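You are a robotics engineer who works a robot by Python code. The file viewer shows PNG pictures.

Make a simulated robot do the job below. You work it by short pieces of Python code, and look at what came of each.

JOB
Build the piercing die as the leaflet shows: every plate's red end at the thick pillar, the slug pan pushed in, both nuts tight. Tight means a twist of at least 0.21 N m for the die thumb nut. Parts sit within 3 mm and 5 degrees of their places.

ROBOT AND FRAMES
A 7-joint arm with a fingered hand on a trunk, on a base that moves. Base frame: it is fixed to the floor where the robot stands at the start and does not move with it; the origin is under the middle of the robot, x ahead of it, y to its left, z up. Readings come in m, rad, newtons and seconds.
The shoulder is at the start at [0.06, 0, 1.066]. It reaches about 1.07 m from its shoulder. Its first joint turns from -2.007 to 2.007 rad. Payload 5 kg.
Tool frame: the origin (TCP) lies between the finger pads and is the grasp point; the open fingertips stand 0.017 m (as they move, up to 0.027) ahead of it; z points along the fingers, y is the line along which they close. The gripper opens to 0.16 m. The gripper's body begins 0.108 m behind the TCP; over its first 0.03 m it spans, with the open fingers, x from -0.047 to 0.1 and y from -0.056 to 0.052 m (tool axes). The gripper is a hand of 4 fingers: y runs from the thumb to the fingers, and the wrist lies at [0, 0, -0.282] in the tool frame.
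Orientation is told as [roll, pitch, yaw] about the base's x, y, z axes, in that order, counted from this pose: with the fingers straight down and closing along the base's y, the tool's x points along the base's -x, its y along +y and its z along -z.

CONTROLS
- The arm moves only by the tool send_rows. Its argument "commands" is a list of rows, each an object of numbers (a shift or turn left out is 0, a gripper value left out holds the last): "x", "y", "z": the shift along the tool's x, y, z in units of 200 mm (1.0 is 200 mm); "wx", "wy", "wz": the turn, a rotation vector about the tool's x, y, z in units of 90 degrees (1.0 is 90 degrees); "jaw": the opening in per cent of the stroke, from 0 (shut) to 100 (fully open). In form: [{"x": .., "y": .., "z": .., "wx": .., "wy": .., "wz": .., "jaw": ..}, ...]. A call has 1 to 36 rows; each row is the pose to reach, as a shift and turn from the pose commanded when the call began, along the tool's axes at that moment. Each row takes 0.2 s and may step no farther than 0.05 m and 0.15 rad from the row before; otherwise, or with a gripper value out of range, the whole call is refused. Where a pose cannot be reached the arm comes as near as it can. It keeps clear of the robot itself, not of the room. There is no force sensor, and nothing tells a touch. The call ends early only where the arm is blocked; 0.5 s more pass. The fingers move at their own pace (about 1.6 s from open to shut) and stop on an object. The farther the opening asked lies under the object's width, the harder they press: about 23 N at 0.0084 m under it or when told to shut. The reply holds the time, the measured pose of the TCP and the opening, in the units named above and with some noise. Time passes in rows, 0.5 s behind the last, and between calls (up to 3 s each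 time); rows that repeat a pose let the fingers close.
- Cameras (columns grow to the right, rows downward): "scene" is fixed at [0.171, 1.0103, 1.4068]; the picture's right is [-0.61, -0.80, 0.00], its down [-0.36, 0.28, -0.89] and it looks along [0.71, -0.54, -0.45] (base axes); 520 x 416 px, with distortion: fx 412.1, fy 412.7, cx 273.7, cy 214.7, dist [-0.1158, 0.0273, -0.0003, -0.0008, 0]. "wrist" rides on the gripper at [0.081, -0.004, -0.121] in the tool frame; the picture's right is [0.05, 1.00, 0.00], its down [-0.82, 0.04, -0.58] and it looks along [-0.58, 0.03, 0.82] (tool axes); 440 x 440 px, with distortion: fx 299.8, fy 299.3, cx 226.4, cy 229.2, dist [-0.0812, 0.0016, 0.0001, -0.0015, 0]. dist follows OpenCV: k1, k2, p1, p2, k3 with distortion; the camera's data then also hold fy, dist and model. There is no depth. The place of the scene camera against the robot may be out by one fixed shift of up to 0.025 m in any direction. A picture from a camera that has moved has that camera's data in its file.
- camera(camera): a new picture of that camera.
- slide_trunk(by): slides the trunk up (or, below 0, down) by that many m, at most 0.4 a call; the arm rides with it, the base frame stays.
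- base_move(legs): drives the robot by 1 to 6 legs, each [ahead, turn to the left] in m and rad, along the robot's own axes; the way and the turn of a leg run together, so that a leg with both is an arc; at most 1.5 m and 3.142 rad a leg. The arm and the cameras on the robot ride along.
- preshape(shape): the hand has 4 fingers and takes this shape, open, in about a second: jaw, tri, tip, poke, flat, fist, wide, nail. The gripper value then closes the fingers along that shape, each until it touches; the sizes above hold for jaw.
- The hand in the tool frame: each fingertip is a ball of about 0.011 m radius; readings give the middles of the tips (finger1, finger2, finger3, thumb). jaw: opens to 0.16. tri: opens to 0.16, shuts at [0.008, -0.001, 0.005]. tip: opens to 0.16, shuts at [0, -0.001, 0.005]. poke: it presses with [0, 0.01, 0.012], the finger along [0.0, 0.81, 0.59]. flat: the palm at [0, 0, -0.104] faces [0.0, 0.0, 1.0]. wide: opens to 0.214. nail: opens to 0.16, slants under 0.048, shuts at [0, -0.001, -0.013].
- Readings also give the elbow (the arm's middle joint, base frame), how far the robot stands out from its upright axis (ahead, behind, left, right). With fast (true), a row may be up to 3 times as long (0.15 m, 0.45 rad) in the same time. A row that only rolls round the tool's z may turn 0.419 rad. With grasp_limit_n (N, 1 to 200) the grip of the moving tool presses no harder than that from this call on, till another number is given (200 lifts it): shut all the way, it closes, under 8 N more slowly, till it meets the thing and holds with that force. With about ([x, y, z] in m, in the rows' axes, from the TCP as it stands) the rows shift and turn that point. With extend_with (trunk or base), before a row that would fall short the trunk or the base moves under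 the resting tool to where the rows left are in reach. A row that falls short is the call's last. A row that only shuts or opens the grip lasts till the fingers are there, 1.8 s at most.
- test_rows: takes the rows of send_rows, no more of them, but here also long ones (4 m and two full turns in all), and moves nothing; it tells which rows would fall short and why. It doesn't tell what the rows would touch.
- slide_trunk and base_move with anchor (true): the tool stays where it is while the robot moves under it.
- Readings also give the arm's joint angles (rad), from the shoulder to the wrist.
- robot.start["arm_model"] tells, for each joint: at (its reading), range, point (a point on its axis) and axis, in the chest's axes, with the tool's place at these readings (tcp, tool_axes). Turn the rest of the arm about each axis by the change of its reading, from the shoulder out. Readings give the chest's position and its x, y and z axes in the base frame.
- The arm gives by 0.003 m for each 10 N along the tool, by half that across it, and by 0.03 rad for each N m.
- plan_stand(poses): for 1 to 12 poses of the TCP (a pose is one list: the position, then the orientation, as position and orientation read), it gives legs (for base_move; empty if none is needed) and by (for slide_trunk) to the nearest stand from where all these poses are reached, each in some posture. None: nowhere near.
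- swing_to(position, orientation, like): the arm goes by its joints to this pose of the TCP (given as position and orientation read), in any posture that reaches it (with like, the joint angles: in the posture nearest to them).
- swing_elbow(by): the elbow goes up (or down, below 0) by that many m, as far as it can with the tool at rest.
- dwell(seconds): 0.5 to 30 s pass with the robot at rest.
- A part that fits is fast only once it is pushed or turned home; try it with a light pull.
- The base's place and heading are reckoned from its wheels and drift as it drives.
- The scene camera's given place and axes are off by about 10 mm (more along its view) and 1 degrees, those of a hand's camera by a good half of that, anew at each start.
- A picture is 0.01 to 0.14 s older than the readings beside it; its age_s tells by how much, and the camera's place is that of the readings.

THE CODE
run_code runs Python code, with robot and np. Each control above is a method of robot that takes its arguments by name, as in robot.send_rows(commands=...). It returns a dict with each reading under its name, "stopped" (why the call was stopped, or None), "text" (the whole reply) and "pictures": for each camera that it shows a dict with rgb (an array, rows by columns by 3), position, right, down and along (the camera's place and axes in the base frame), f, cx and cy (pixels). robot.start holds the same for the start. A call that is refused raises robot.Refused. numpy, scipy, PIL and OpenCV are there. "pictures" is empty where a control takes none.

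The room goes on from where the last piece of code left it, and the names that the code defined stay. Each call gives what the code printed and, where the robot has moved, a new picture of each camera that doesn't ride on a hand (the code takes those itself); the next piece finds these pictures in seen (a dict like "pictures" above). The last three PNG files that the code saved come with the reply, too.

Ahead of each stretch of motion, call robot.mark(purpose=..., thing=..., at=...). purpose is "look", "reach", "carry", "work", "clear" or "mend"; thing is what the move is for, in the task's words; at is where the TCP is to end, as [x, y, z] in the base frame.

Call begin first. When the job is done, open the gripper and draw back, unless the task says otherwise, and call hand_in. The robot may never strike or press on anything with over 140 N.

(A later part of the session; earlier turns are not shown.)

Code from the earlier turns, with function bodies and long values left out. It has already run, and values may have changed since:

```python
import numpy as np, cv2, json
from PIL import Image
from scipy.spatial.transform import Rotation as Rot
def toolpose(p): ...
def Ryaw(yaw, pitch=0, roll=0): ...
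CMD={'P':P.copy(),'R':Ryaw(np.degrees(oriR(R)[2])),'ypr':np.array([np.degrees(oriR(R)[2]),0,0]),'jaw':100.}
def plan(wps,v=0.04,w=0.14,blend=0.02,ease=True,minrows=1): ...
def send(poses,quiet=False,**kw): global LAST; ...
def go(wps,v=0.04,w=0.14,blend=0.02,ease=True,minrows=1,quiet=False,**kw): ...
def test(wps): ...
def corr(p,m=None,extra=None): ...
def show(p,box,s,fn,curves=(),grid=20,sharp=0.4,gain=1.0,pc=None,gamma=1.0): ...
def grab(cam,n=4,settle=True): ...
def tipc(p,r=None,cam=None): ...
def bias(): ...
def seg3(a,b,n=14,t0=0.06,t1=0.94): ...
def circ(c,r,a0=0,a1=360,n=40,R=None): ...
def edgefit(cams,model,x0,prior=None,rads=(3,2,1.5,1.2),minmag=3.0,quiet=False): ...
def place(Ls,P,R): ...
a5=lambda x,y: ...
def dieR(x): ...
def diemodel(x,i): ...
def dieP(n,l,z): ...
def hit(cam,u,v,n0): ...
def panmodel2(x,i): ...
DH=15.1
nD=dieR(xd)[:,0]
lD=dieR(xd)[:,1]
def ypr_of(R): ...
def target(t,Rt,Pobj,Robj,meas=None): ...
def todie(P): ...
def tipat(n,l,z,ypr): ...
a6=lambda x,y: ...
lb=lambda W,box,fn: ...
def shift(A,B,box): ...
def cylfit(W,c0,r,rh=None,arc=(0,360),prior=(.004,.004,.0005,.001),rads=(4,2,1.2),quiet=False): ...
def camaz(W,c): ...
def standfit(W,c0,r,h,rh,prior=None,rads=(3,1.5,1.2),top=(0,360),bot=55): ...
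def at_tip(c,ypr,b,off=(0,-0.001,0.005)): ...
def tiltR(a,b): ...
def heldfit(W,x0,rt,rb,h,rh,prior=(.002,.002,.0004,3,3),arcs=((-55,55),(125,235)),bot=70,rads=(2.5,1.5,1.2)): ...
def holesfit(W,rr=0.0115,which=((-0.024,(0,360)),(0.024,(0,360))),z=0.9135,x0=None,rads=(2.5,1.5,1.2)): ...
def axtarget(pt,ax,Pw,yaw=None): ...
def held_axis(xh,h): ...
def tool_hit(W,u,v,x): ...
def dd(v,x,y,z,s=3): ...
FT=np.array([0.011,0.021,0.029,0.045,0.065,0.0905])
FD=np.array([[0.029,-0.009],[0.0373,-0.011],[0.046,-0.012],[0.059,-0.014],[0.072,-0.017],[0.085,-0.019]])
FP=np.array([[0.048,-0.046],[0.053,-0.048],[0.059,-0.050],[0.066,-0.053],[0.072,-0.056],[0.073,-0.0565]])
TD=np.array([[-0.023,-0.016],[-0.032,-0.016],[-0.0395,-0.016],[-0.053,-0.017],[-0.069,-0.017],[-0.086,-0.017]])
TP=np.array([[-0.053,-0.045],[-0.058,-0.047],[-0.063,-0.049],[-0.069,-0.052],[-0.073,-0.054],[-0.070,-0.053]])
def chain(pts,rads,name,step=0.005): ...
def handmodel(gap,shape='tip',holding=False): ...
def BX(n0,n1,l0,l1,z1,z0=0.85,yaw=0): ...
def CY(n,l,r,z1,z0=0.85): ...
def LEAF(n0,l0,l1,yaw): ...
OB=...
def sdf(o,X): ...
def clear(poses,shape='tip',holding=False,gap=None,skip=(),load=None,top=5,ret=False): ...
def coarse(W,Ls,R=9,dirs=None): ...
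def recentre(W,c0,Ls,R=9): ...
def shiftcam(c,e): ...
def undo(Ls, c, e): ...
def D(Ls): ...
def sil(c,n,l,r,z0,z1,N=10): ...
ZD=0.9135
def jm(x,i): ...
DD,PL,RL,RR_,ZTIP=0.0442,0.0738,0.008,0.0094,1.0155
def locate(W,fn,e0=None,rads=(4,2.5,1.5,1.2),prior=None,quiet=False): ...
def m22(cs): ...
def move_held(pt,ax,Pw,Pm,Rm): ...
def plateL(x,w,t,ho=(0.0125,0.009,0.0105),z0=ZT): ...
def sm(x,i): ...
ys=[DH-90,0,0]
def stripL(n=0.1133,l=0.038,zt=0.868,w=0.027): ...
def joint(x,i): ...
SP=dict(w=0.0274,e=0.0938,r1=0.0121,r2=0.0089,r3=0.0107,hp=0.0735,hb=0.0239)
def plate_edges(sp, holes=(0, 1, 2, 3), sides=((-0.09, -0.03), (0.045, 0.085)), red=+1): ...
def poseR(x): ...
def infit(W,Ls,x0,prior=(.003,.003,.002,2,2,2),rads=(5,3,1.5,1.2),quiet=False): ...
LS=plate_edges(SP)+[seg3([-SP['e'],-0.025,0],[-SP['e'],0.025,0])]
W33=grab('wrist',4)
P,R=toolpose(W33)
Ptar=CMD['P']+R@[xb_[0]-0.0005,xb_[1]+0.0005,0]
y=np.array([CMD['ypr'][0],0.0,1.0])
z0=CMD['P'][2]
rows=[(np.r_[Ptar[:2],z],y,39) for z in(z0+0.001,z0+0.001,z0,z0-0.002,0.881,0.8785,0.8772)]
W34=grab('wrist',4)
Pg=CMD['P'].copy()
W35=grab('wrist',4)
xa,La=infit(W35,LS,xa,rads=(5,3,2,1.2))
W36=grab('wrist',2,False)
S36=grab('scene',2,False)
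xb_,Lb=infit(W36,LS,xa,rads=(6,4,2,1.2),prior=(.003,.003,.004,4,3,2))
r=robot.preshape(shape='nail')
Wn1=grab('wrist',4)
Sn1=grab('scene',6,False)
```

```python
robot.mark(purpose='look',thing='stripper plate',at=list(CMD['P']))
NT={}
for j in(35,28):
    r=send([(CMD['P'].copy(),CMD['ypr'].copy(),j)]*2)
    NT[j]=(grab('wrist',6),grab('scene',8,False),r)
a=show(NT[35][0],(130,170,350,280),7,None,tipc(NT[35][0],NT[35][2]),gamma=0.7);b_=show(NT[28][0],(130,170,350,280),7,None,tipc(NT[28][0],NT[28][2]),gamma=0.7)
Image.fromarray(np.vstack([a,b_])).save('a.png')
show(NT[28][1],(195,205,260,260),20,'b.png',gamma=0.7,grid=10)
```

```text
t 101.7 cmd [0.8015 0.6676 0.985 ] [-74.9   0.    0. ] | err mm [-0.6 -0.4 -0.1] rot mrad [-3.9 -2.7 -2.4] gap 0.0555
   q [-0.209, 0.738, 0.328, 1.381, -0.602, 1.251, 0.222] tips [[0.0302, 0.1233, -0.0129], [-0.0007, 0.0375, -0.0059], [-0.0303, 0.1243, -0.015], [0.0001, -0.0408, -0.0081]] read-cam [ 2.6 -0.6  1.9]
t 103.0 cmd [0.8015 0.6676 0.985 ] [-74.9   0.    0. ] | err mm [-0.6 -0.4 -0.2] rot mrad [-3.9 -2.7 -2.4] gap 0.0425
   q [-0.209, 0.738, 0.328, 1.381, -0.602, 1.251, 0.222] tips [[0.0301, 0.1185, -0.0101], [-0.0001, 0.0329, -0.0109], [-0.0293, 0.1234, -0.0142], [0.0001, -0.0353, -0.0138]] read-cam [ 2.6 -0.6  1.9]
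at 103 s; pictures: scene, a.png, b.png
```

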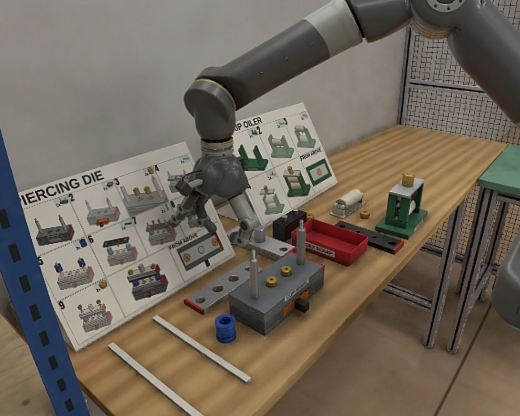

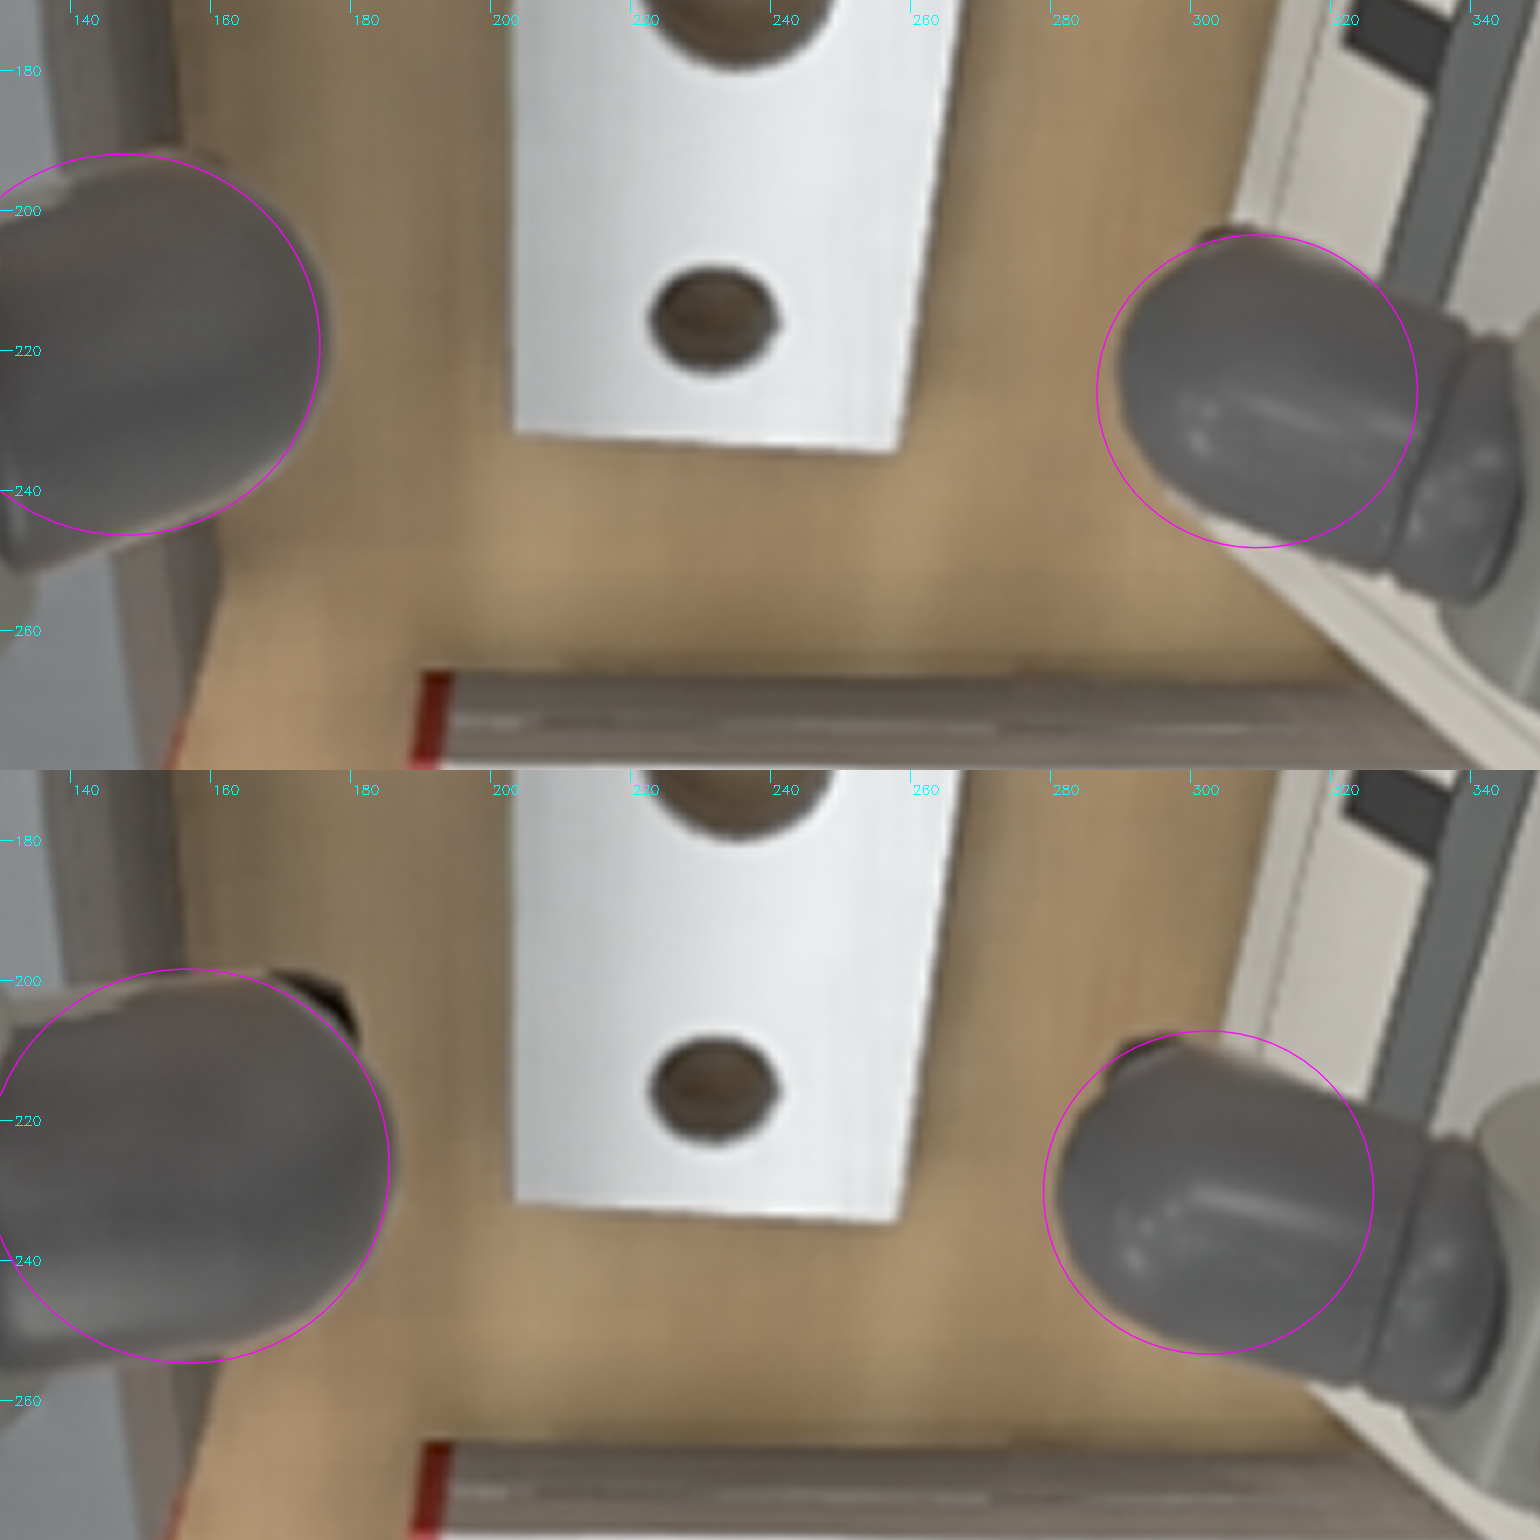

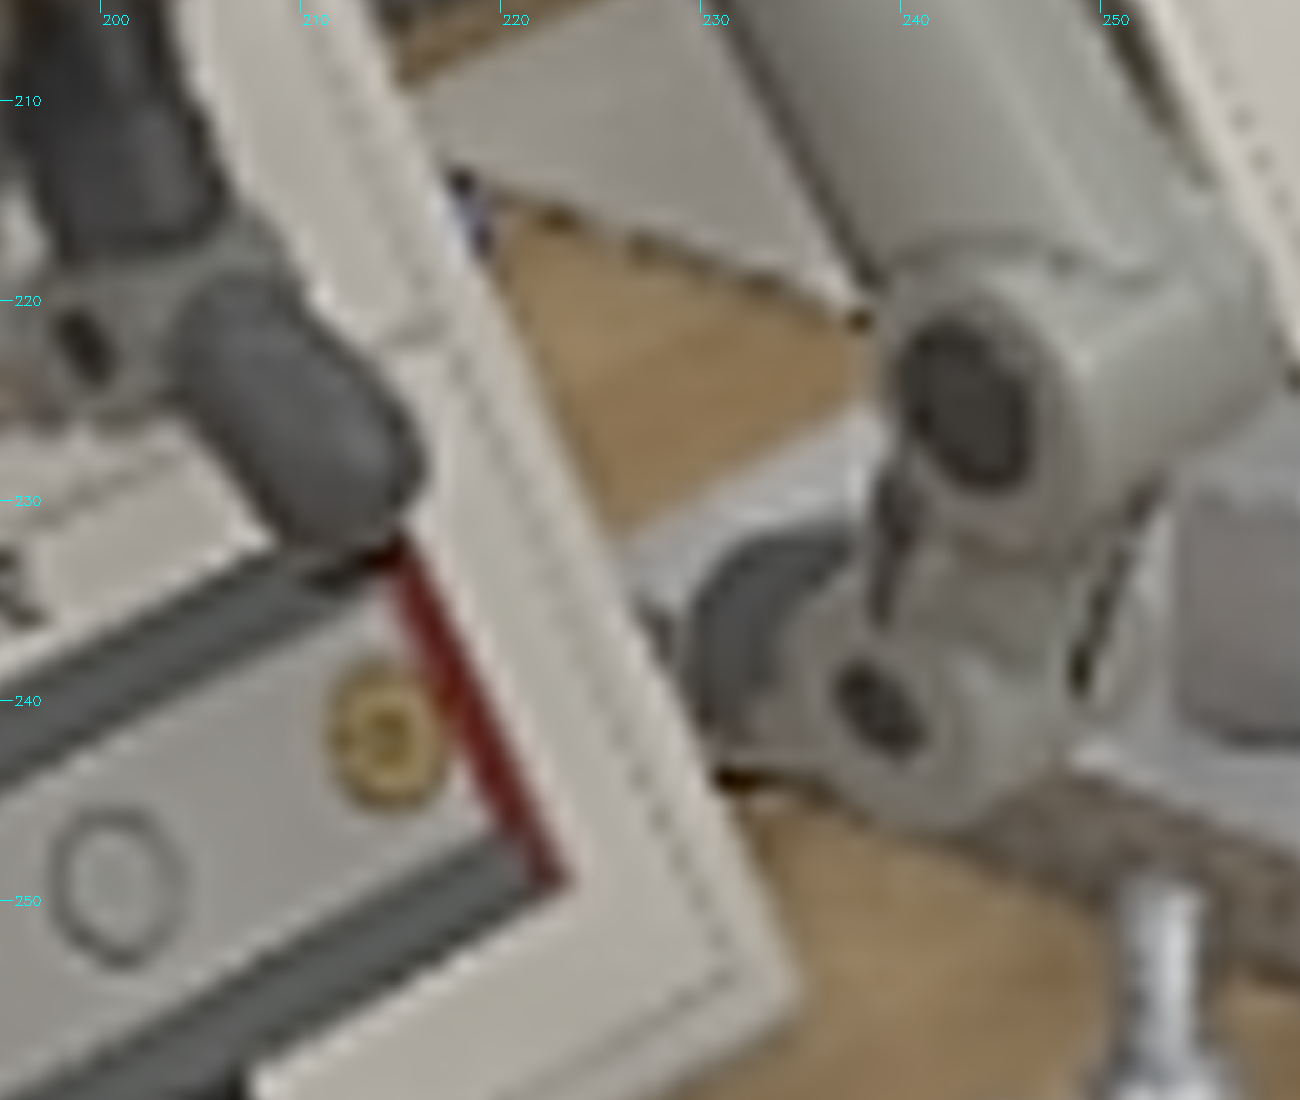

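```python
robot.mark(purpose='mend',thing='stripper plate',at=list(dieP(0.12,-0.018,0.877)))
Wp=NT[28][0]
Pm,Rm,cs,Ld=locate(Wp,lambda cs:[seg3([DD,0.02,ZD],[DD,0.095,ZD]),seg3([DD-0.03,0.0988,ZD],[DD,0.0988,ZD],8),circ([0,0.024,ZD+0.012],0.0032,n=14),circ([0,0.024,ZD+0.012],0.0103,n=30)]+sil(cs,0,PL,RL,0.925,0.96),rads=(5,3,2,1.5))
def worldfit(cs,Ls,x0,prior,rads=(6,3,1.5,1.2)):
    m=lambda x,i:D(place(Ls,x[:3],poseR(x)));x=edgefit([cs],m,x0,prior=prior,rads=rads);return x,m(x,0)
xw,Lw=worldfit(cs,plate_edges(SP,sides=((-0.09,0.085),))+[LS[-1]],[0.1205,0.0395,0.870,0,0,90],[.003,.003,.0003,.05,.05,2])
r=robot.preshape(shape='jaw');LAST=r;CMD['jaw']=100.
B0=Pm-CMD['P'];print(B0)
ye=[DH-90+(xw[5]-90),0,1.0]
G=np.array([xw[0]+0.0012,xw[1]-0.058])
wps=[(dieP(G[0]-0.003,G[1],0.965)-B0,ye,39),(dieP(G[0],G[1],0.93)-B0,ye,39),(dieP(G[0],G[1],0.893)-B0,ye,39)]
clear([(a+B0,b,c) for a,b,c in plan(wps,0.01,0.05,0.02)],'jaw',skip=('strip',))
pl=plan(wps,0.013,0.1,0.02);send([(a,b,39.) for a,b,c in pl])
W37=grab('wrist',4)
LE=plate_edges(SP,holes=(0,1,2),sides=((-0.01,0.035),))+[LS[-1]]
xa,La=infit(W37,LE,[0.058,-0.001,0.023,1.0,0,0],rads=(7,4,2,1.2))
show(W37,(0,0,440,440),3,'a.png',La+tipc(W37),gamma=0.8)
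```

```text
fit [-0.0019  0.0016 -0.002  -0.0113 -0.0023  0.0013] sd [0.0008 0.0007 0.0008 0.0037 0.0044 0.0019]
  med res px [(14, -0.05), (8, 0.17), (14, 0.34), (30, 0.08), (7, -1.24), (10, 0.31)]
fit [ 0.1177  0.0359  0.8694  0.0015  0.9369 89.8555] sd [0.     0.0001 0.0002 0.0498 0.1217 0.0329]
  med res px [(10, 0.06), (10, 0.03), (40, 0.07), (40, 0.07), (40, 0.08), (40, 0.22), (14, 0.04)]
[-0.0022 -0.0006 -0.0013]
clear: [('die', 5, 'thumb', 14), ('bench', 16, 'thumb', 14), ('leaf1', 21, 'f1', 14), ('pilL', 26, 'thumb', 0), ('butR', 28, 'thumb', 14)] rows 15
t 106.8 cmd [0.8232 0.6111 0.8943] [-75.0445   0.       1.    ] | err mm [-1.   0.9 -0.7] rot mrad [ 0.4 -3.4  0.7] gap 0.0614
   q [-0.131, 0.815, 0.293, 1.503, -0.557, 0.99, 0.251] tips [[0.0299, 0.0413, 0.0066], [-0.0002, 0.0409, 0.0054], [-0.0308, 0.0408, 0.0056], [0.0001, -0.0443, 0.0038]] read-cam [ 2.4  0.  -0.7]
fit [ 0.0578 -0.0024  0.022   1.1685  0.3203  0.0768] sd [0.     0.     0.0002 0.3265 0.1138 0.0523]
  med res px [(9, -0.1), (10, 0.19), (40, 0.29), (30, -0.18), (29, 0.16), (14, 0.02)]
at 107 s; pictures: scene, a.png
```

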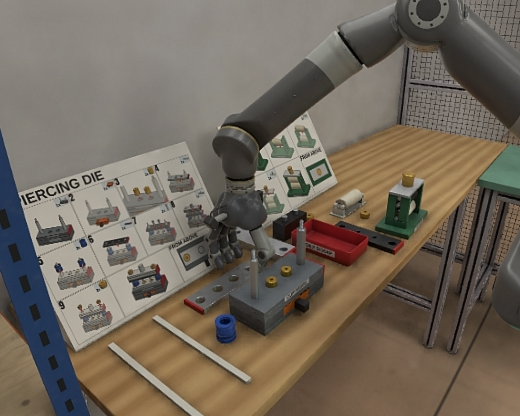

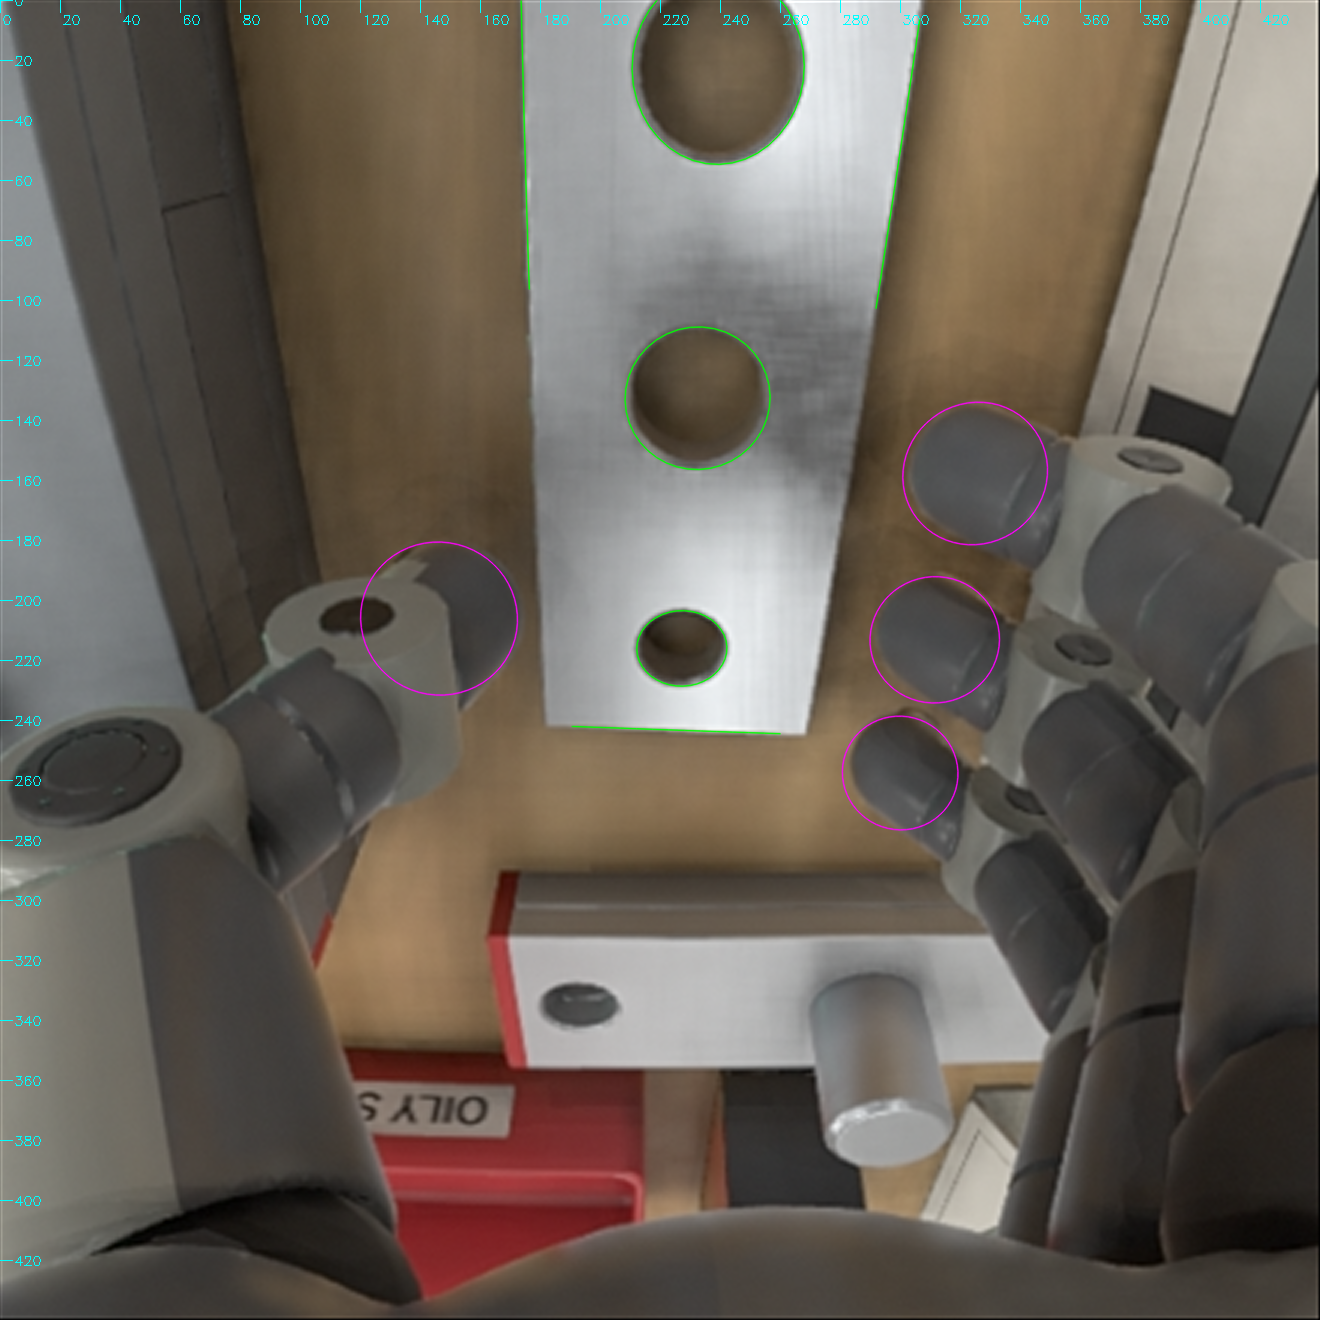

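```python
W=grab('wrist');S=grab('scene')
show(W,(0,0,440,440),2,'w.png');show(S,(0,0,520,416),2,'s.png')
print(OB)
```

```text
{'die': ('b', array([ 0.    , -0.0004,  0.8818]), array([0.0442, 0.0993, 0.0318]), array([[1., 0., 0.],
       [0., 1., 0.],
       [0., 0., 1.]])), 'handle': ('b', array([-0.059,  0.   ,  0.867]), array([0.014, 0.008, 0.017]), array([[1., 0., 0.],
       [0., 1., 0.],
       [0., 0., 1.]])), 'pilR': ('c', array([ 0.    , -0.0735,  0.933 ]), 0.009, 0.08300000000000002), 'pilL': ('c', array([0.    , 0.0735, 0.933 ]), 0.008, 0.08300000000000002), 'bin': ('b', array([ 0.0335, -0.247 ,  0.874 ]), array([0.0855, 0.05  , 0.024 ]), array([[1., 0., 0.],
       [0., 1., 0.],
       [0., 0., 1.]])), 'black': ('b', array([-0.0203, -0.3458,  0.8605]), array([0.0948, 0.0277, 0.0105]), array([[1., 0., 0.],
       [0., 1., 0.],
       [0., 0., 1.]])), 'oilbase': ('b', array([-0.058 , -0.494 ,  0.8615]), array([0.048 , 0.088 , 0.0115]), array([[ 0.9976, -0.0698,  0.    ],
       [ 0.0698,  0.9976,  0.    ],
       [ 0.    ,  0.    ,  1.    ]])), 'oiler': ('b', array([-0.06 , -0.494,  0.912]), array([0.032, 0.069, 0.062]), array([[ 0.9976, -0.0698,  0.    ],
       [ 0.0698,  0.9976,  0.    ],
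       [ 0.    ,  0.    ,  1.    ]])), 'cup': ('c', array([-0.06  , -0.494 ,  0.9275]), 0.017, 0.07749999999999996), 'cradle': ('b', array([ 0.1085, -0.48  ,  0.88  ]), array([0.0205, 0.068 , 0.03  ]), array([[1., 0., 0.],
       [0., 1., 0.],
       [0., 0., 1.]])), 'cradbase': ('b', array([ 0.1093, -0.48  ,  0.8565]), array([0.0248, 0.071 , 0.0065]), array([[1., 0., 0.],
       [0., 1., 0.],
       [0., 0., 1.]])), 'holder': ('b', array([ 0.158 , -0.2495,  0.8785]), array([0.0195, 0.0495, 0.0285]), array([[1., 0., 0.],
       [0., 1., 0.],
       [0., 0., 1.]])), 'punchL': ('c', array([ 0.159 , -0.225 ,  0.8835]), 0.009, 0.03350000000000003), 'punchR': ('c', array([ 0.159 , -0.275 ,  0.8835]), 0.009, 0.03350000000000003), 'top': ('b', array([ 0.173 , -0.139 ,  0.8645]), array([0.094 , 0.028 , 0.0145]), array([[ 0.9993, -0.0366,  0.    ],
       [ 0.0366,  0.9993,  0.    ],
       [ 0.    ,  0.    ,  1.    ]])), 'shank': ('c', array([ 0.171 , -0.139 ,  0.8835]), 0.015, 0.03350000000000003), 'strip': ('b', array([0.1133, 0.038 , 0.859 ]), array([0.028, 0.095, 0.009]), array([[1., 0., 0.],
       [0., 1., 0.],
       [0., 0., 1.]])), 'leaf1': ('b', array([0.2646, 0.141 , 0.9904]), array([0.003, 0.209, 0.15 ]), array([[ 0.866,  0.   ,  0.5  ],
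       [ 0.   ,  1.   ,  0.   ],
       [-0.5  ,  0.   ,  0.866]])), 'leaf2': ('b', array([ 0.3036, -0.4198,  0.9904]), array([0.003 , 0.2105, 0.15  ]), array([[ 0.8655, -0.0349,  0.4997],
       [ 0.0302,  0.9994,  0.0174],
       [-0.5   ,  0.    ,  0.866 ]])), 'leaf1back': ('b', array([0.3575, 0.141 , 0.925 ]), array([0.0275, 0.209 , 0.075 ]), array([[1., 0., 0.],
       [0., 1., 0.],
       [0., 0., 1.]])), 'leaf2back': ('b', array([ 0.3925, -0.4195,  0.925 ]), array([0.0275, 0.2105, 0.075 ]), array([[1., 0., 0.],
       [0., 1., 0.],
       [0., 0., 1.]])), 'nut1': ('c', array([ 0.042, -0.459,  0.863]), 0.015, 0.013000000000000012), 'nut2': ('c', array([ 0.1585, -0.341 ,  0.863 ]), 0.015, 0.013000000000000012), 'spring2': ('c', array([ 0.3336, -0.1375,  0.8745]), 0.017, 0.024500000000000022), 'spring1': ('c', array([0.008 , 0.1476, 0.8745]), 0.017, 0.024500000000000022), 'wall': ('b', array([0.52 , 0.   , 1.675]), array([0.08 , 1.   , 0.825]), array([[1., 0., 0.],
       [0., 1., 0.],
       [0., 0., 1.]])), 'bench': ('b', array([ 0.15  , -0.365 ,  0.8295]), array([0.29  , 0.735 , 0.0295]), array([[1., 0., 0.],
       [0., 1., 0.],
       [0., 0., 1.]])), 'butR': ('c', array([ 0.    , -0.024 ,  0.8878]), 0.011, 0.037750000000000006), 'butL': ('c', array([0.    , 0.024 , 0.8878]), 0.011, 0.037750000000000006)}
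at 107 s; pictures: w.png, s.png
```

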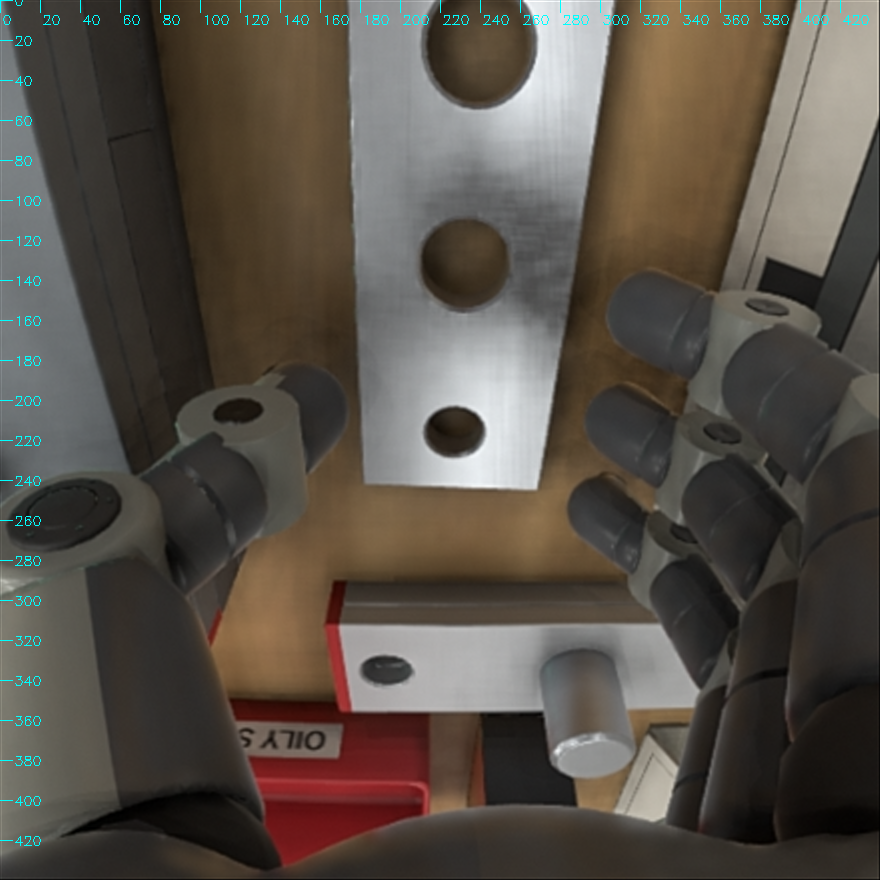

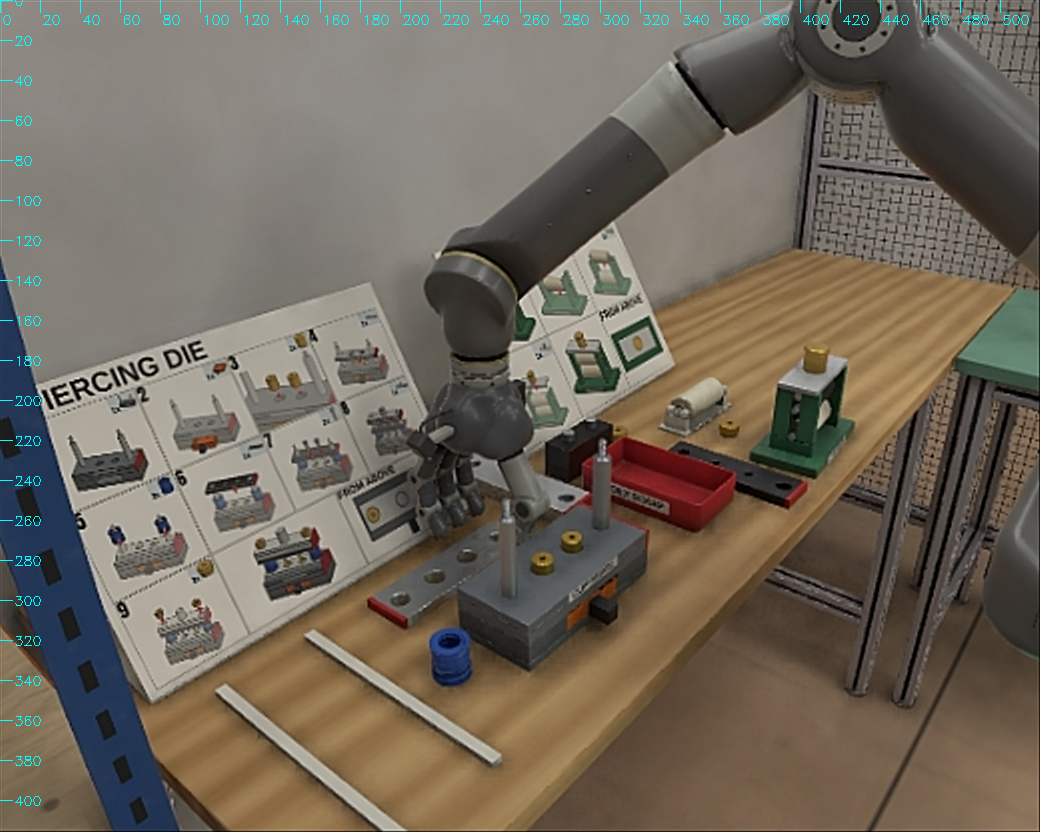

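```python
xa2,cs=infit(W,LE,xa)
P,R=toolpose(W)
Pp=P+R@xa2[:3];dp=(R@poseR(xa2))[:,0];print(todie(Pp),dp,np.degrees(np.arctan2(dp[1],dp[0]))-90, 'bias',P-CMD['P'])
dp[2]=0;dp/=np.linalg.norm(dp);sd_=np.array([dp[1],-dp[0],0])
yawp=np.degrees(np.arctan2(-dp[1],-dp[0]));print(yawp)
b0=np.array([-0.0003,0.0003,0])
G=Pp-dp*0.051+sd_*0.001-b0;G[2]=0.8778
E=Pp+dp*0.0938-b0;E[2]=0.860
def lifted(a,G=G,z=0.8795,sh=np.zeros(3)):
    g=G.copy();g[2]=z
    Rr=Rot.from_rotvec(np.radians(a)*np.cross(-dp,[0,0,1])).as_matrix()
    return E+Rr@(g-E)+sh,np.array([yawp,a,0.3])
for a in(2,7.3):
    p,y=lifted(a);print(a,todie(p),'end lift',0.1876*np.sin(np.radians(a)))
end=todie(Pp-dp*0.0938);print('end',end)
SH=-lD*(end[1]+0.122+0.0012)+nD*(0.113-end[0]);print(SH,np.linalg.norm(SH))
p,y=lifted(7.3,sh=SH);p2,y2=lifted(6.3,sh=SH)
clear([(G,np.array([yawp,0,0.3]),39)],'jaw',skip=('strip','bench'))
clear([(p,y,33)],'jaw',skip=('strip','bench'))
clear([(p2,y2,39)],'jaw',skip=('strip','bench'))
show(W,(120,0,340,300),3,'w.png',cs)
```

```text
fit [ 0.0578 -0.0024  0.022   1.1566  0.3354  0.0797] sd [0.     0.     0.0002 0.3265 0.1147 0.0539]
  med res px [(9, -0.13), (10, 0.19), (40, 0.3), (29, -0.2), (29, 0.16), (14, 0.01)]
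[0.1187 0.0368 0.8716] [-0.2576  0.9662  0.0054] 14.925535846556684 bias [-0.001   0.0009 -0.0007]
-75.07446415344332
2 [ 0.1197 -0.0138  0.8845] end lift 0.0065471455813891815
7.3 [ 0.1197 -0.0109  0.8977] end lift 0.02383732057361335
end [ 0.1184 -0.057   0.8716]
[ 0.0121 -0.0654 -0.    ] 0.06646697163990448
clear: [('die', -1, 'thumb', 0), ('leaf1', 13, 'f1', 0), ('butR', 27, 'thumb', 0), ('butL', 38, 'thumb', 0), ('pilR', 54, 'thumb', 0)] rows 1
clear: [('top', 6, 'f3', 0), ('die', 7, 'thumb', 0), ('shank', 7, 'f3', 0), ('pilR', 24, 'thumb', 0), ('leaf1', 28, 'f1', 0)] rows 1
clear: [('die', 3, 'thumb', 0), ('top', 3, 'f3', 0), ('shank', 6, 'f3', 0), ('pilR', 22, 'thumb', 0), ('leaf1', 24, 'f1', 0)] rows 1
at 107 s; pictures: w.png
```

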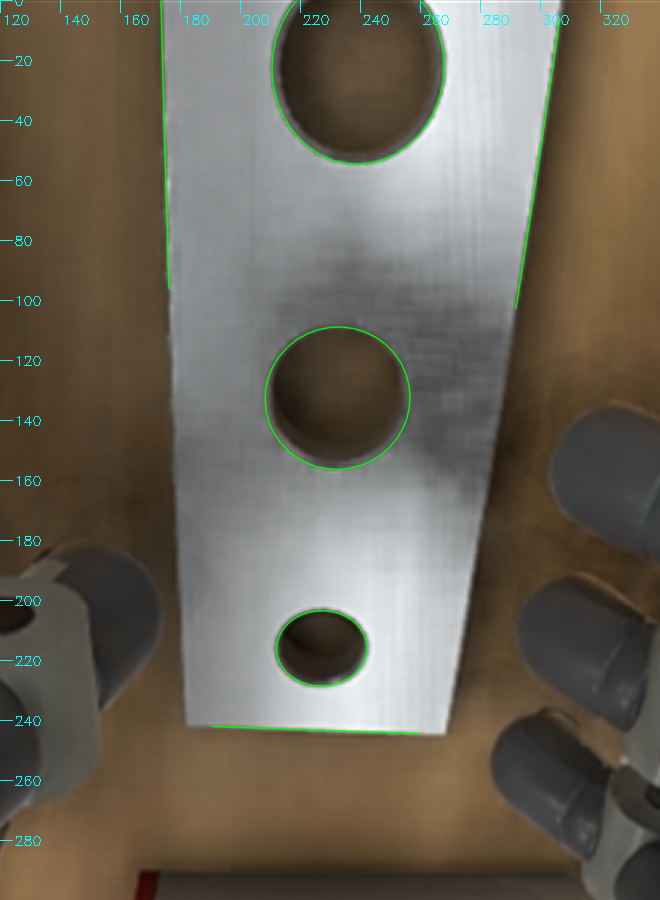

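```python
print(FT,FP,FD,TP,TD)
X,r,nm=handmodel(0.0614,'jaw')
P,R=toolpose(W)
cs2=[]
pc=corr(W)
for x,rr,n in zip(X,r,nm):
    if n in('thumb','f2'):
        c=P+R@x;v=c-pc['position'];v/=np.linalg.norm(v);a=np.cross(v,[0,0,1.]);a/=np.linalg.norm(a);b=np.cross(v,a)
        t=np.linspace(0,2*np.pi,40);cs2.append(c+rr*(np.outer(np.cos(t),a)+np.outer(np.sin(t),b)))
        if n=='thumb': print(np.round(x,4),rr,np.round(todie(G+Ryaw(yawp,0,0.3)@x),4))
show(W,(0,100,440,440),2,'w.png',cs2)
```

```text
[0.011  0.021  0.029  0.045  0.065  0.0905] [[ 0.048  -0.046 ]
 [ 0.053  -0.048 ]
 [ 0.059  -0.05  ]
 [ 0.066  -0.053 ]
 [ 0.072  -0.056 ]
 [ 0.073  -0.0565]] [[ 0.029  -0.009 ]
 [ 0.0373 -0.011 ]
 [ 0.046  -0.012 ]
 [ 0.059  -0.014 ]
 [ 0.072  -0.017 ]
 [ 0.085  -0.019 ]] [[-0.053 -0.045]
 [-0.058 -0.047]
 [-0.063 -0.049]
 [-0.069 -0.052]
 [-0.073 -0.054]
 [-0.07  -0.053]] [[-0.023  -0.016 ]
 [-0.032  -0.016 ]
 [-0.0395 -0.016 ]
 [-0.053  -0.017 ]
 [-0.069  -0.017 ]
 [-0.086  -0.017 ]]
[ 0.    -0.036 -0.108] 0.015 [ 0.0831 -0.0144  0.9856]
[ 0.     -0.0386 -0.1033] 0.015 [ 0.0805 -0.0144  0.9809]
[ 0.     -0.0413 -0.0986] 0.015 [ 0.0779 -0.0144  0.9761]
[ 0.     -0.0439 -0.0938] 0.015 [ 0.0753 -0.0144  0.9714]
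[ 0.     -0.0466 -0.0891] 0.015 [ 0.0727 -0.0144  0.9667]
[ 0.     -0.0492 -0.0844] 0.015 [ 0.07   -0.0144  0.9619]
[ 0.     -0.0519 -0.0797] 0.015 [ 0.0674 -0.0144  0.9572]
[ 0.     -0.0545 -0.075 ] 0.015 [ 0.0648 -0.0144  0.9525]
[ 0.     -0.0572 -0.0703] 0.015 [ 0.0622 -0.0143  0.9478]
[ 0.     -0.0598 -0.0655] 0.015 [ 0.0595 -0.0143  0.943 ]
[ 0.     -0.0625 -0.0608] 0.015 [ 0.0569 -0.0143  0.9383]
[ 0.     -0.0651 -0.0561] 0.015 [ 0.0543 -0.0143  0.9336]
[ 0.     -0.0678 -0.0514] 0.015 [ 0.0517 -0.0143  0.9288]
[ 0.     -0.0678 -0.0514] 0.015 [ 0.0517 -0.0143  0.9288]
[ 0.     -0.0653 -0.0464] 0.014714285714285714 [ 0.0542 -0.0143  0.9239]
[ 0.     -0.0627 -0.0415] 0.014428571428571428 [ 0.0567 -0.0143  0.919 ]
[ 0.     -0.0602 -0.0366] 0.014142857142857143 [ 0.0593 -0.0143  0.914 ]
[ 0.     -0.0577 -0.0316] 0.013857142857142856 [ 0.0618 -0.0143  0.9091]
[ 0.     -0.0552 -0.0267] 0.013571428571428571 [ 0.0643 -0.0144  0.9042]
[ 0.     -0.0527 -0.0217] 0.013285714285714286 [ 0.0669 -0.0144  0.8993]
[ 0.     -0.0502 -0.0168] 0.013 [ 0.0694 -0.0144  0.8943]
[ 0.     -0.0502 -0.0168] 0.013 [ 0.0694 -0.0144  0.8943]
[ 0.     -0.0486 -0.0116] 0.013 [ 0.0711 -0.0144  0.8891]
[ 0.     -0.047  -0.0064] 0.013 [ 0.0727 -0.0144  0.884 ]
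[ 0.     -0.0453 -0.0012] 0.013 [ 0.0744 -0.0144  0.8788]
[ 0.     -0.0437  0.004 ] 0.013 [ 0.076  -0.0144  0.8736]
at 107 s; pictures: w.png
```

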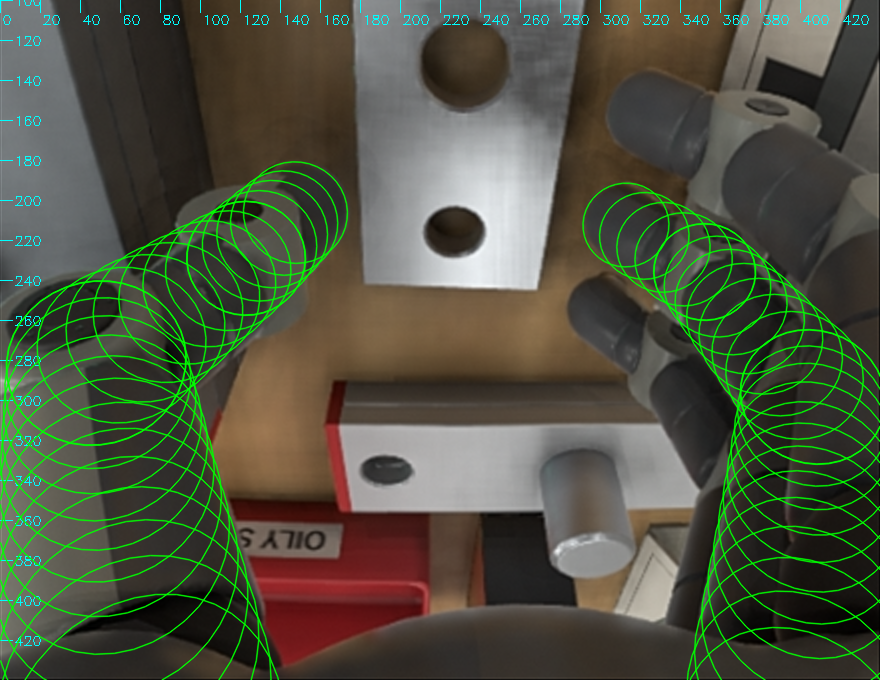

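```python
G=Pp-dp*0.052+sd_*0.002-np.array([-0.0005,0.0005,0]);G[2]=0.8782
print(todie(G),todie(CMD['P']))
robot.mark(purpose='reach',thing='stripper plate',at=G.tolist())
go([(G,[yawp,0,0.3],39)],v=0.008)
Wa=grab('wrist',2,False);xq,cs=infit(Wa,LE,xa2+[-0.006,0,-0.0145,-0.7,0,0])
g2=G.copy();g2[2]=0.8762
ypr=np.array([yawp,0,0.3])
send([(G,ypr,0),(G,ypr,0),(G,ypr,0),((G+g2)/2,ypr,0),(g2,ypr,0)])
Wb=grab('wrist',2,False);xr,cs=infit(Wb,LE,xq)
print(LAST['text'])
show(Wb,(60,0,400,300),3,'w.png',cs)
```

```text
[ 0.1209 -0.0158  0.8782] [ 0.1212 -0.0221  0.8943]
t 108.5 cmd [0.8212 0.6172 0.8782] [-75.0745   0.       0.3   ] | err mm [ 0.   1.2 -0.4] rot mrad [ 1.4 -2.1  2.7] gap 0.0614
   q [-0.124, 0.853, 0.319, 1.482, -0.586, 0.991, 0.274] tips [[0.0299, 0.0413, 0.0066], [-0.0002, 0.0409, 0.0054], [-0.0308, 0.0408, 0.0056], [0.0001, -0.0443, 0.0038]] read-cam [ 0.9 -0.1  1.7]
fit [ 0.0514 -0.002   0.0064  0.3019  0.4829  0.1342] sd [0.     0.     0.0001 0.3025 0.0992 0.045 ]
  med res px [(10, -0.46), (10, 0.75), (40, 0.32), (37, -0.08), (40, 0.28), (14, 0.02)]
t 110.5 cmd [0.8212 0.6172 0.8762] [-75.0745   0.       0.3   ] | err mm [-1.5  1.   0.2] rot mrad [ 1.9 -3.4  2.4] gap 0.051
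   q [-0.122, 0.855, 0.319, 1.482, -0.585, 0.99, 0.274] tips [[0.0301, 0.0352, 0.0059], [0.0, 0.0344, 0.0068], [-0.0299, 0.0344, 0.0058], [0.0006, -0.0389, 0.0037]] read-cam [ 2.2 -0.4  2.7]
fit [ 0.0518 -0.0016  0.0062  0.3486  0.3219  0.0466] sd [0.     0.     0.0001 0.3142 0.101  0.0501]
  med res px [(10, -0.37), (10, 0.65), (40, 0.32), (37, -0.02), (40, 0.31), (14, 0.05)]
t: 110.5
position: [0.8219, 0.6178, 0.8791]
orientation: [0.01, 0.002, -1.308]
finger_gap: 0.051
shape: jaw
fingertips: [[0.0301, 0.0352, 0.0059], [0.0, 0.0344, 0.0068], [-0.0299, 0.0344, 0.0058], [0.0006, -0.0389, 0.0037]]
joint angles: [-0.122, 0.855, 0.319, 1.482, -0.585, 0.99, 0.274]
elbow: [0.5859, 0.3929, 1.3902]
joints allow a turn about the tool's z of: [4.189, -3.491]
trunk travel left (down, up): [-0.774, 0.216]
robot x, y, heading: [0.2391, 0.2499, 0.245]
stands out: [0.735, 0.302, 0.345, 0.345]
chest position: [0.2396, 0.2532, 1.1639]
chest axes: [[0.9688, 0.2478, 0.0003], [-0.2478, 0.9688, -0.0002], [-0.0003, 0.0001, 1.0]]
at 111 s; pictures: scene, w.png
```

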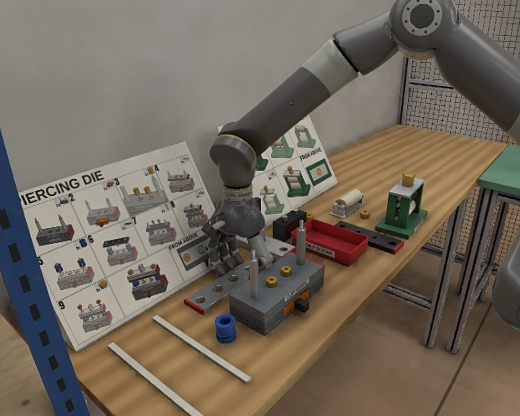

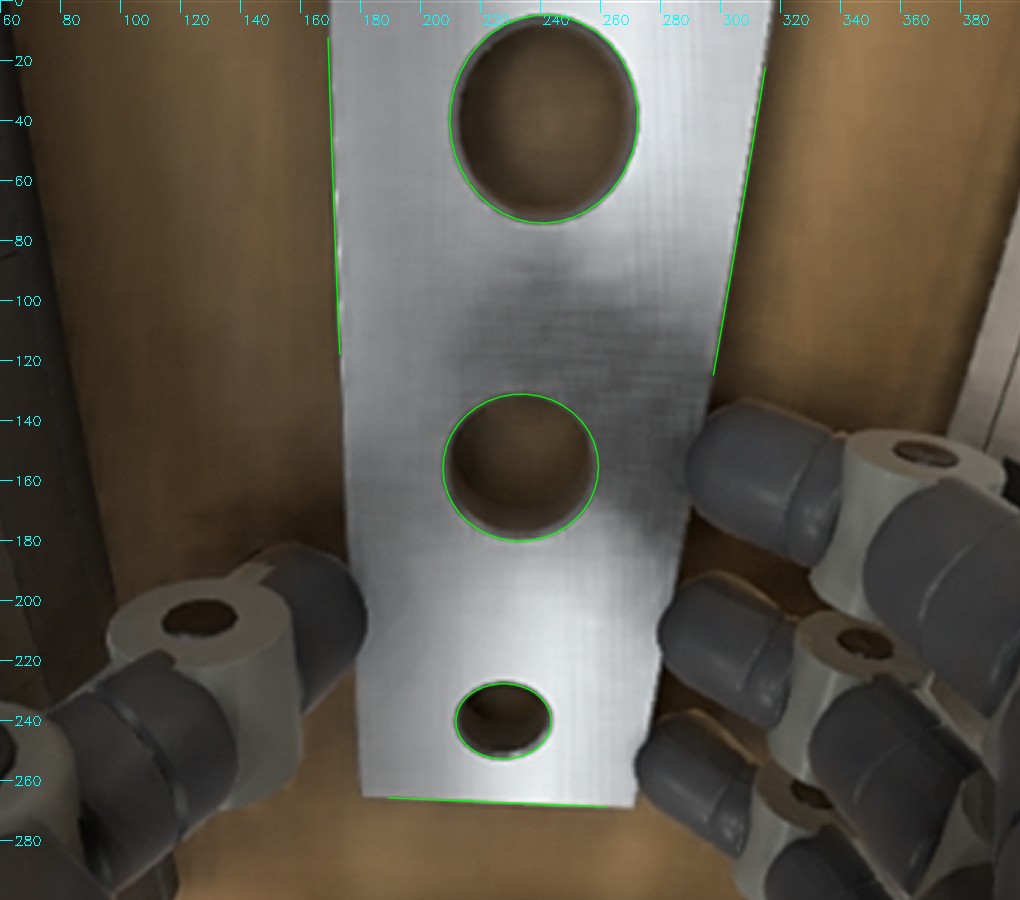

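```python
E[2]=0.8614
def lifted(a,sh=np.zeros(3)):
    g=G.copy();g[2]=0.8776
    Rr=Rot.from_rotvec(np.radians(a)*np.cross(-dp,[0,0,1])).as_matrix()
    return E+Rr@(g-E)+sh,np.array([yawp,a,0.3]),0
robot.mark(purpose='mend',thing='stripper plate',at=lifted(6.3,SH)[0].tolist())
r=send([lifted(a) for a in(0.2,0.7,1.3,2.0,2.8)])
Wc=grab('wrist',1,False);xs,cs=infit(Wc,LE,xr)
print(r['finger_gap'],xs-xr)
show(Wc,(60,0,400,300),3,'w.png',cs)
```

```text
t 112.0 cmd [0.8209 0.6181 0.8847] [-75.0745   2.8      0.3   ] | err mm [ 1.9 -0.5  2.2] rot mrad [ 7.9 -2.1 -2.9] gap 0.0375
   q [-0.159, 0.848, 0.291, 1.461, -0.614, 1.038, 0.288] tips [[0.0298, 0.0275, 0.0056], [-0.0002, 0.0262, 0.0049], [-0.0291, 0.0274, 0.0062], [0.0003, -0.0281, 0.0026]] read-cam [ 2.4 -0.1  1.1]
fit [ 0.0527 -0.0022  0.0062 -1.9083  0.8323 -0.8624] sd [0.0001 0.0001 0.0002 0.6152 0.1607 0.0687]
  med res px [(10, -0.03), (6, -0.38), (17, -0.02), (18, -0.05), (21, 0.29), (2, 0.06)]
0.0375 [ 0.001  -0.0005  0.     -2.2569  0.5104 -0.909 ]
at 112 s; pictures: scene, w.png
```

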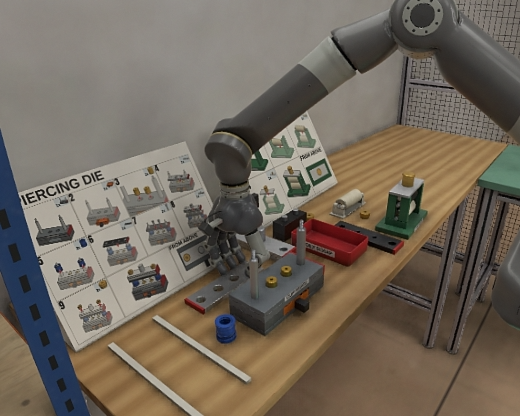

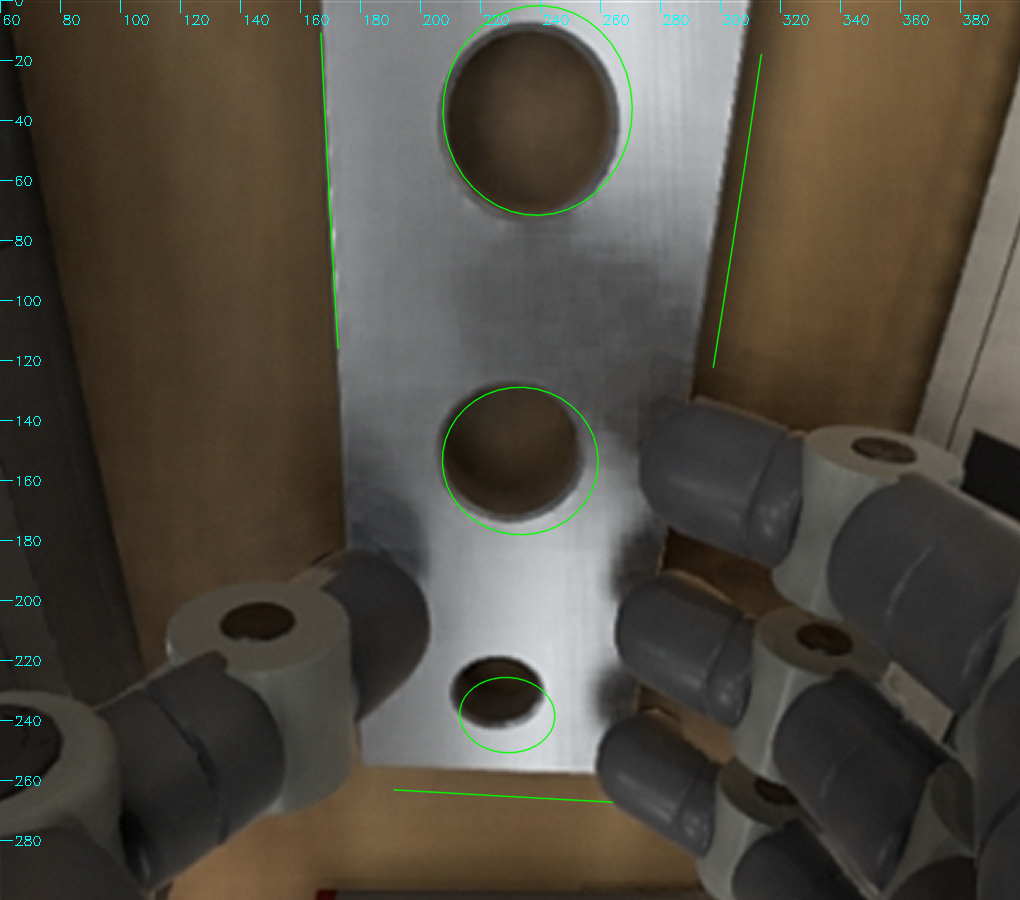

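```python
T1=Pp.copy();T1[2]=0.935
wps=[(CMD['P']+[0,0,0.02],[yawp,1,0],30),(np.r_[(T1[:2]+CMD['P'][:2])/2,0.935],[yawp-25,0,0],50),(T1,[yawp-90,0,0],100)]
ps=plan(wps,0.03,0.14)
clear(ps[2:],'jaw',skip=('strip','bench'))
test(wps)
```

```text
clear: [('die', 17, 'thumb', 1), ('leaf1', 24, 'f1', 3), ('pilL', 41, 'thumb', 2), ('butL', 46, 'thumb', 0), ('butR', 58, 'thumb', 0)] rows 11
every row is in reach
fingertips at the last pose, as now bent (base frame): [[0.842, 0.648, 0.93], [0.813, 0.641, 0.93], [0.784, 0.633, 0.929], [0.799, 0.694, 0.933]]
at 112 s; pictures: scene
```

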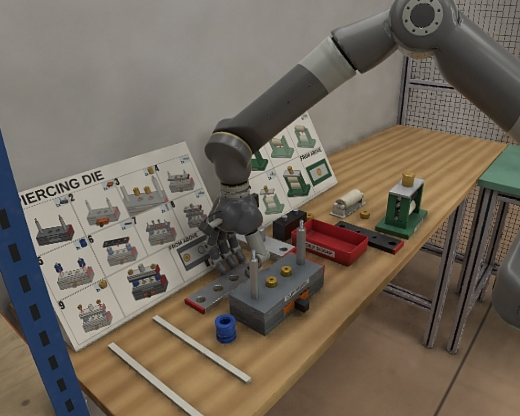

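```python
robot.mark(purpose='mend',thing='stripper plate',at=[Pp[0],Pp[1],0.87])
send(ps)
LAST=robot.preshape(shape='wide');CMD['jaw']=100;print(LAST['text'])
W=grab('wrist');show(W,(0,0,440,440),2,'w.png')
```

```text
t 115.1 cmd [0.8054 0.6674 0.935 ] [-165.0745    0.        0.    ] | err mm [-0.3  2.1 -1.2] rot mrad [ 2.3  4.  -0.7] gap 0.1547
   q [-0.433, 0.787, -0.028, 1.391, -0.279, 1.129, 1.653] tips [[0.0304, 0.0899, 0.0065], [-0.0002, 0.0903, 0.0055], [-0.0294, 0.0897, 0.007], [0.0003, -0.0886, 0.0054]] read-cam [ 1.2 -1.6  1.1]
t: 116.0
position: [0.8066, 0.6676, 0.9359]
orientation: [0.0, -0.001, -2.88]
finger_gap: 0.2138
shape: wide
fingertips: [[0.0301, 0.1177, -0.0114], [-0.0003, 0.1178, -0.0109], [-0.0306, 0.1171, -0.0109], [-0.0002, -0.1178, -0.0142]]
joint angles: [-0.435, 0.789, -0.028, 1.388, -0.281, 1.131, 1.651]
elbow: [0.5334, 0.462, 1.4084]
trunk travel left (down, up): [-0.774, 0.216]
robot x, y, heading: [0.2391, 0.2499, 0.243]
stands out: [0.759, 0.302, 0.397, 0.345]
chest position: [0.2398, 0.254, 1.165]
chest axes: [[0.9688, 0.2477, -0.0001], [-0.2477, 0.9688, -0.0002], [0.0, 0.0002, 1.0]]
at 116 s; pictures: scene, w.png
```

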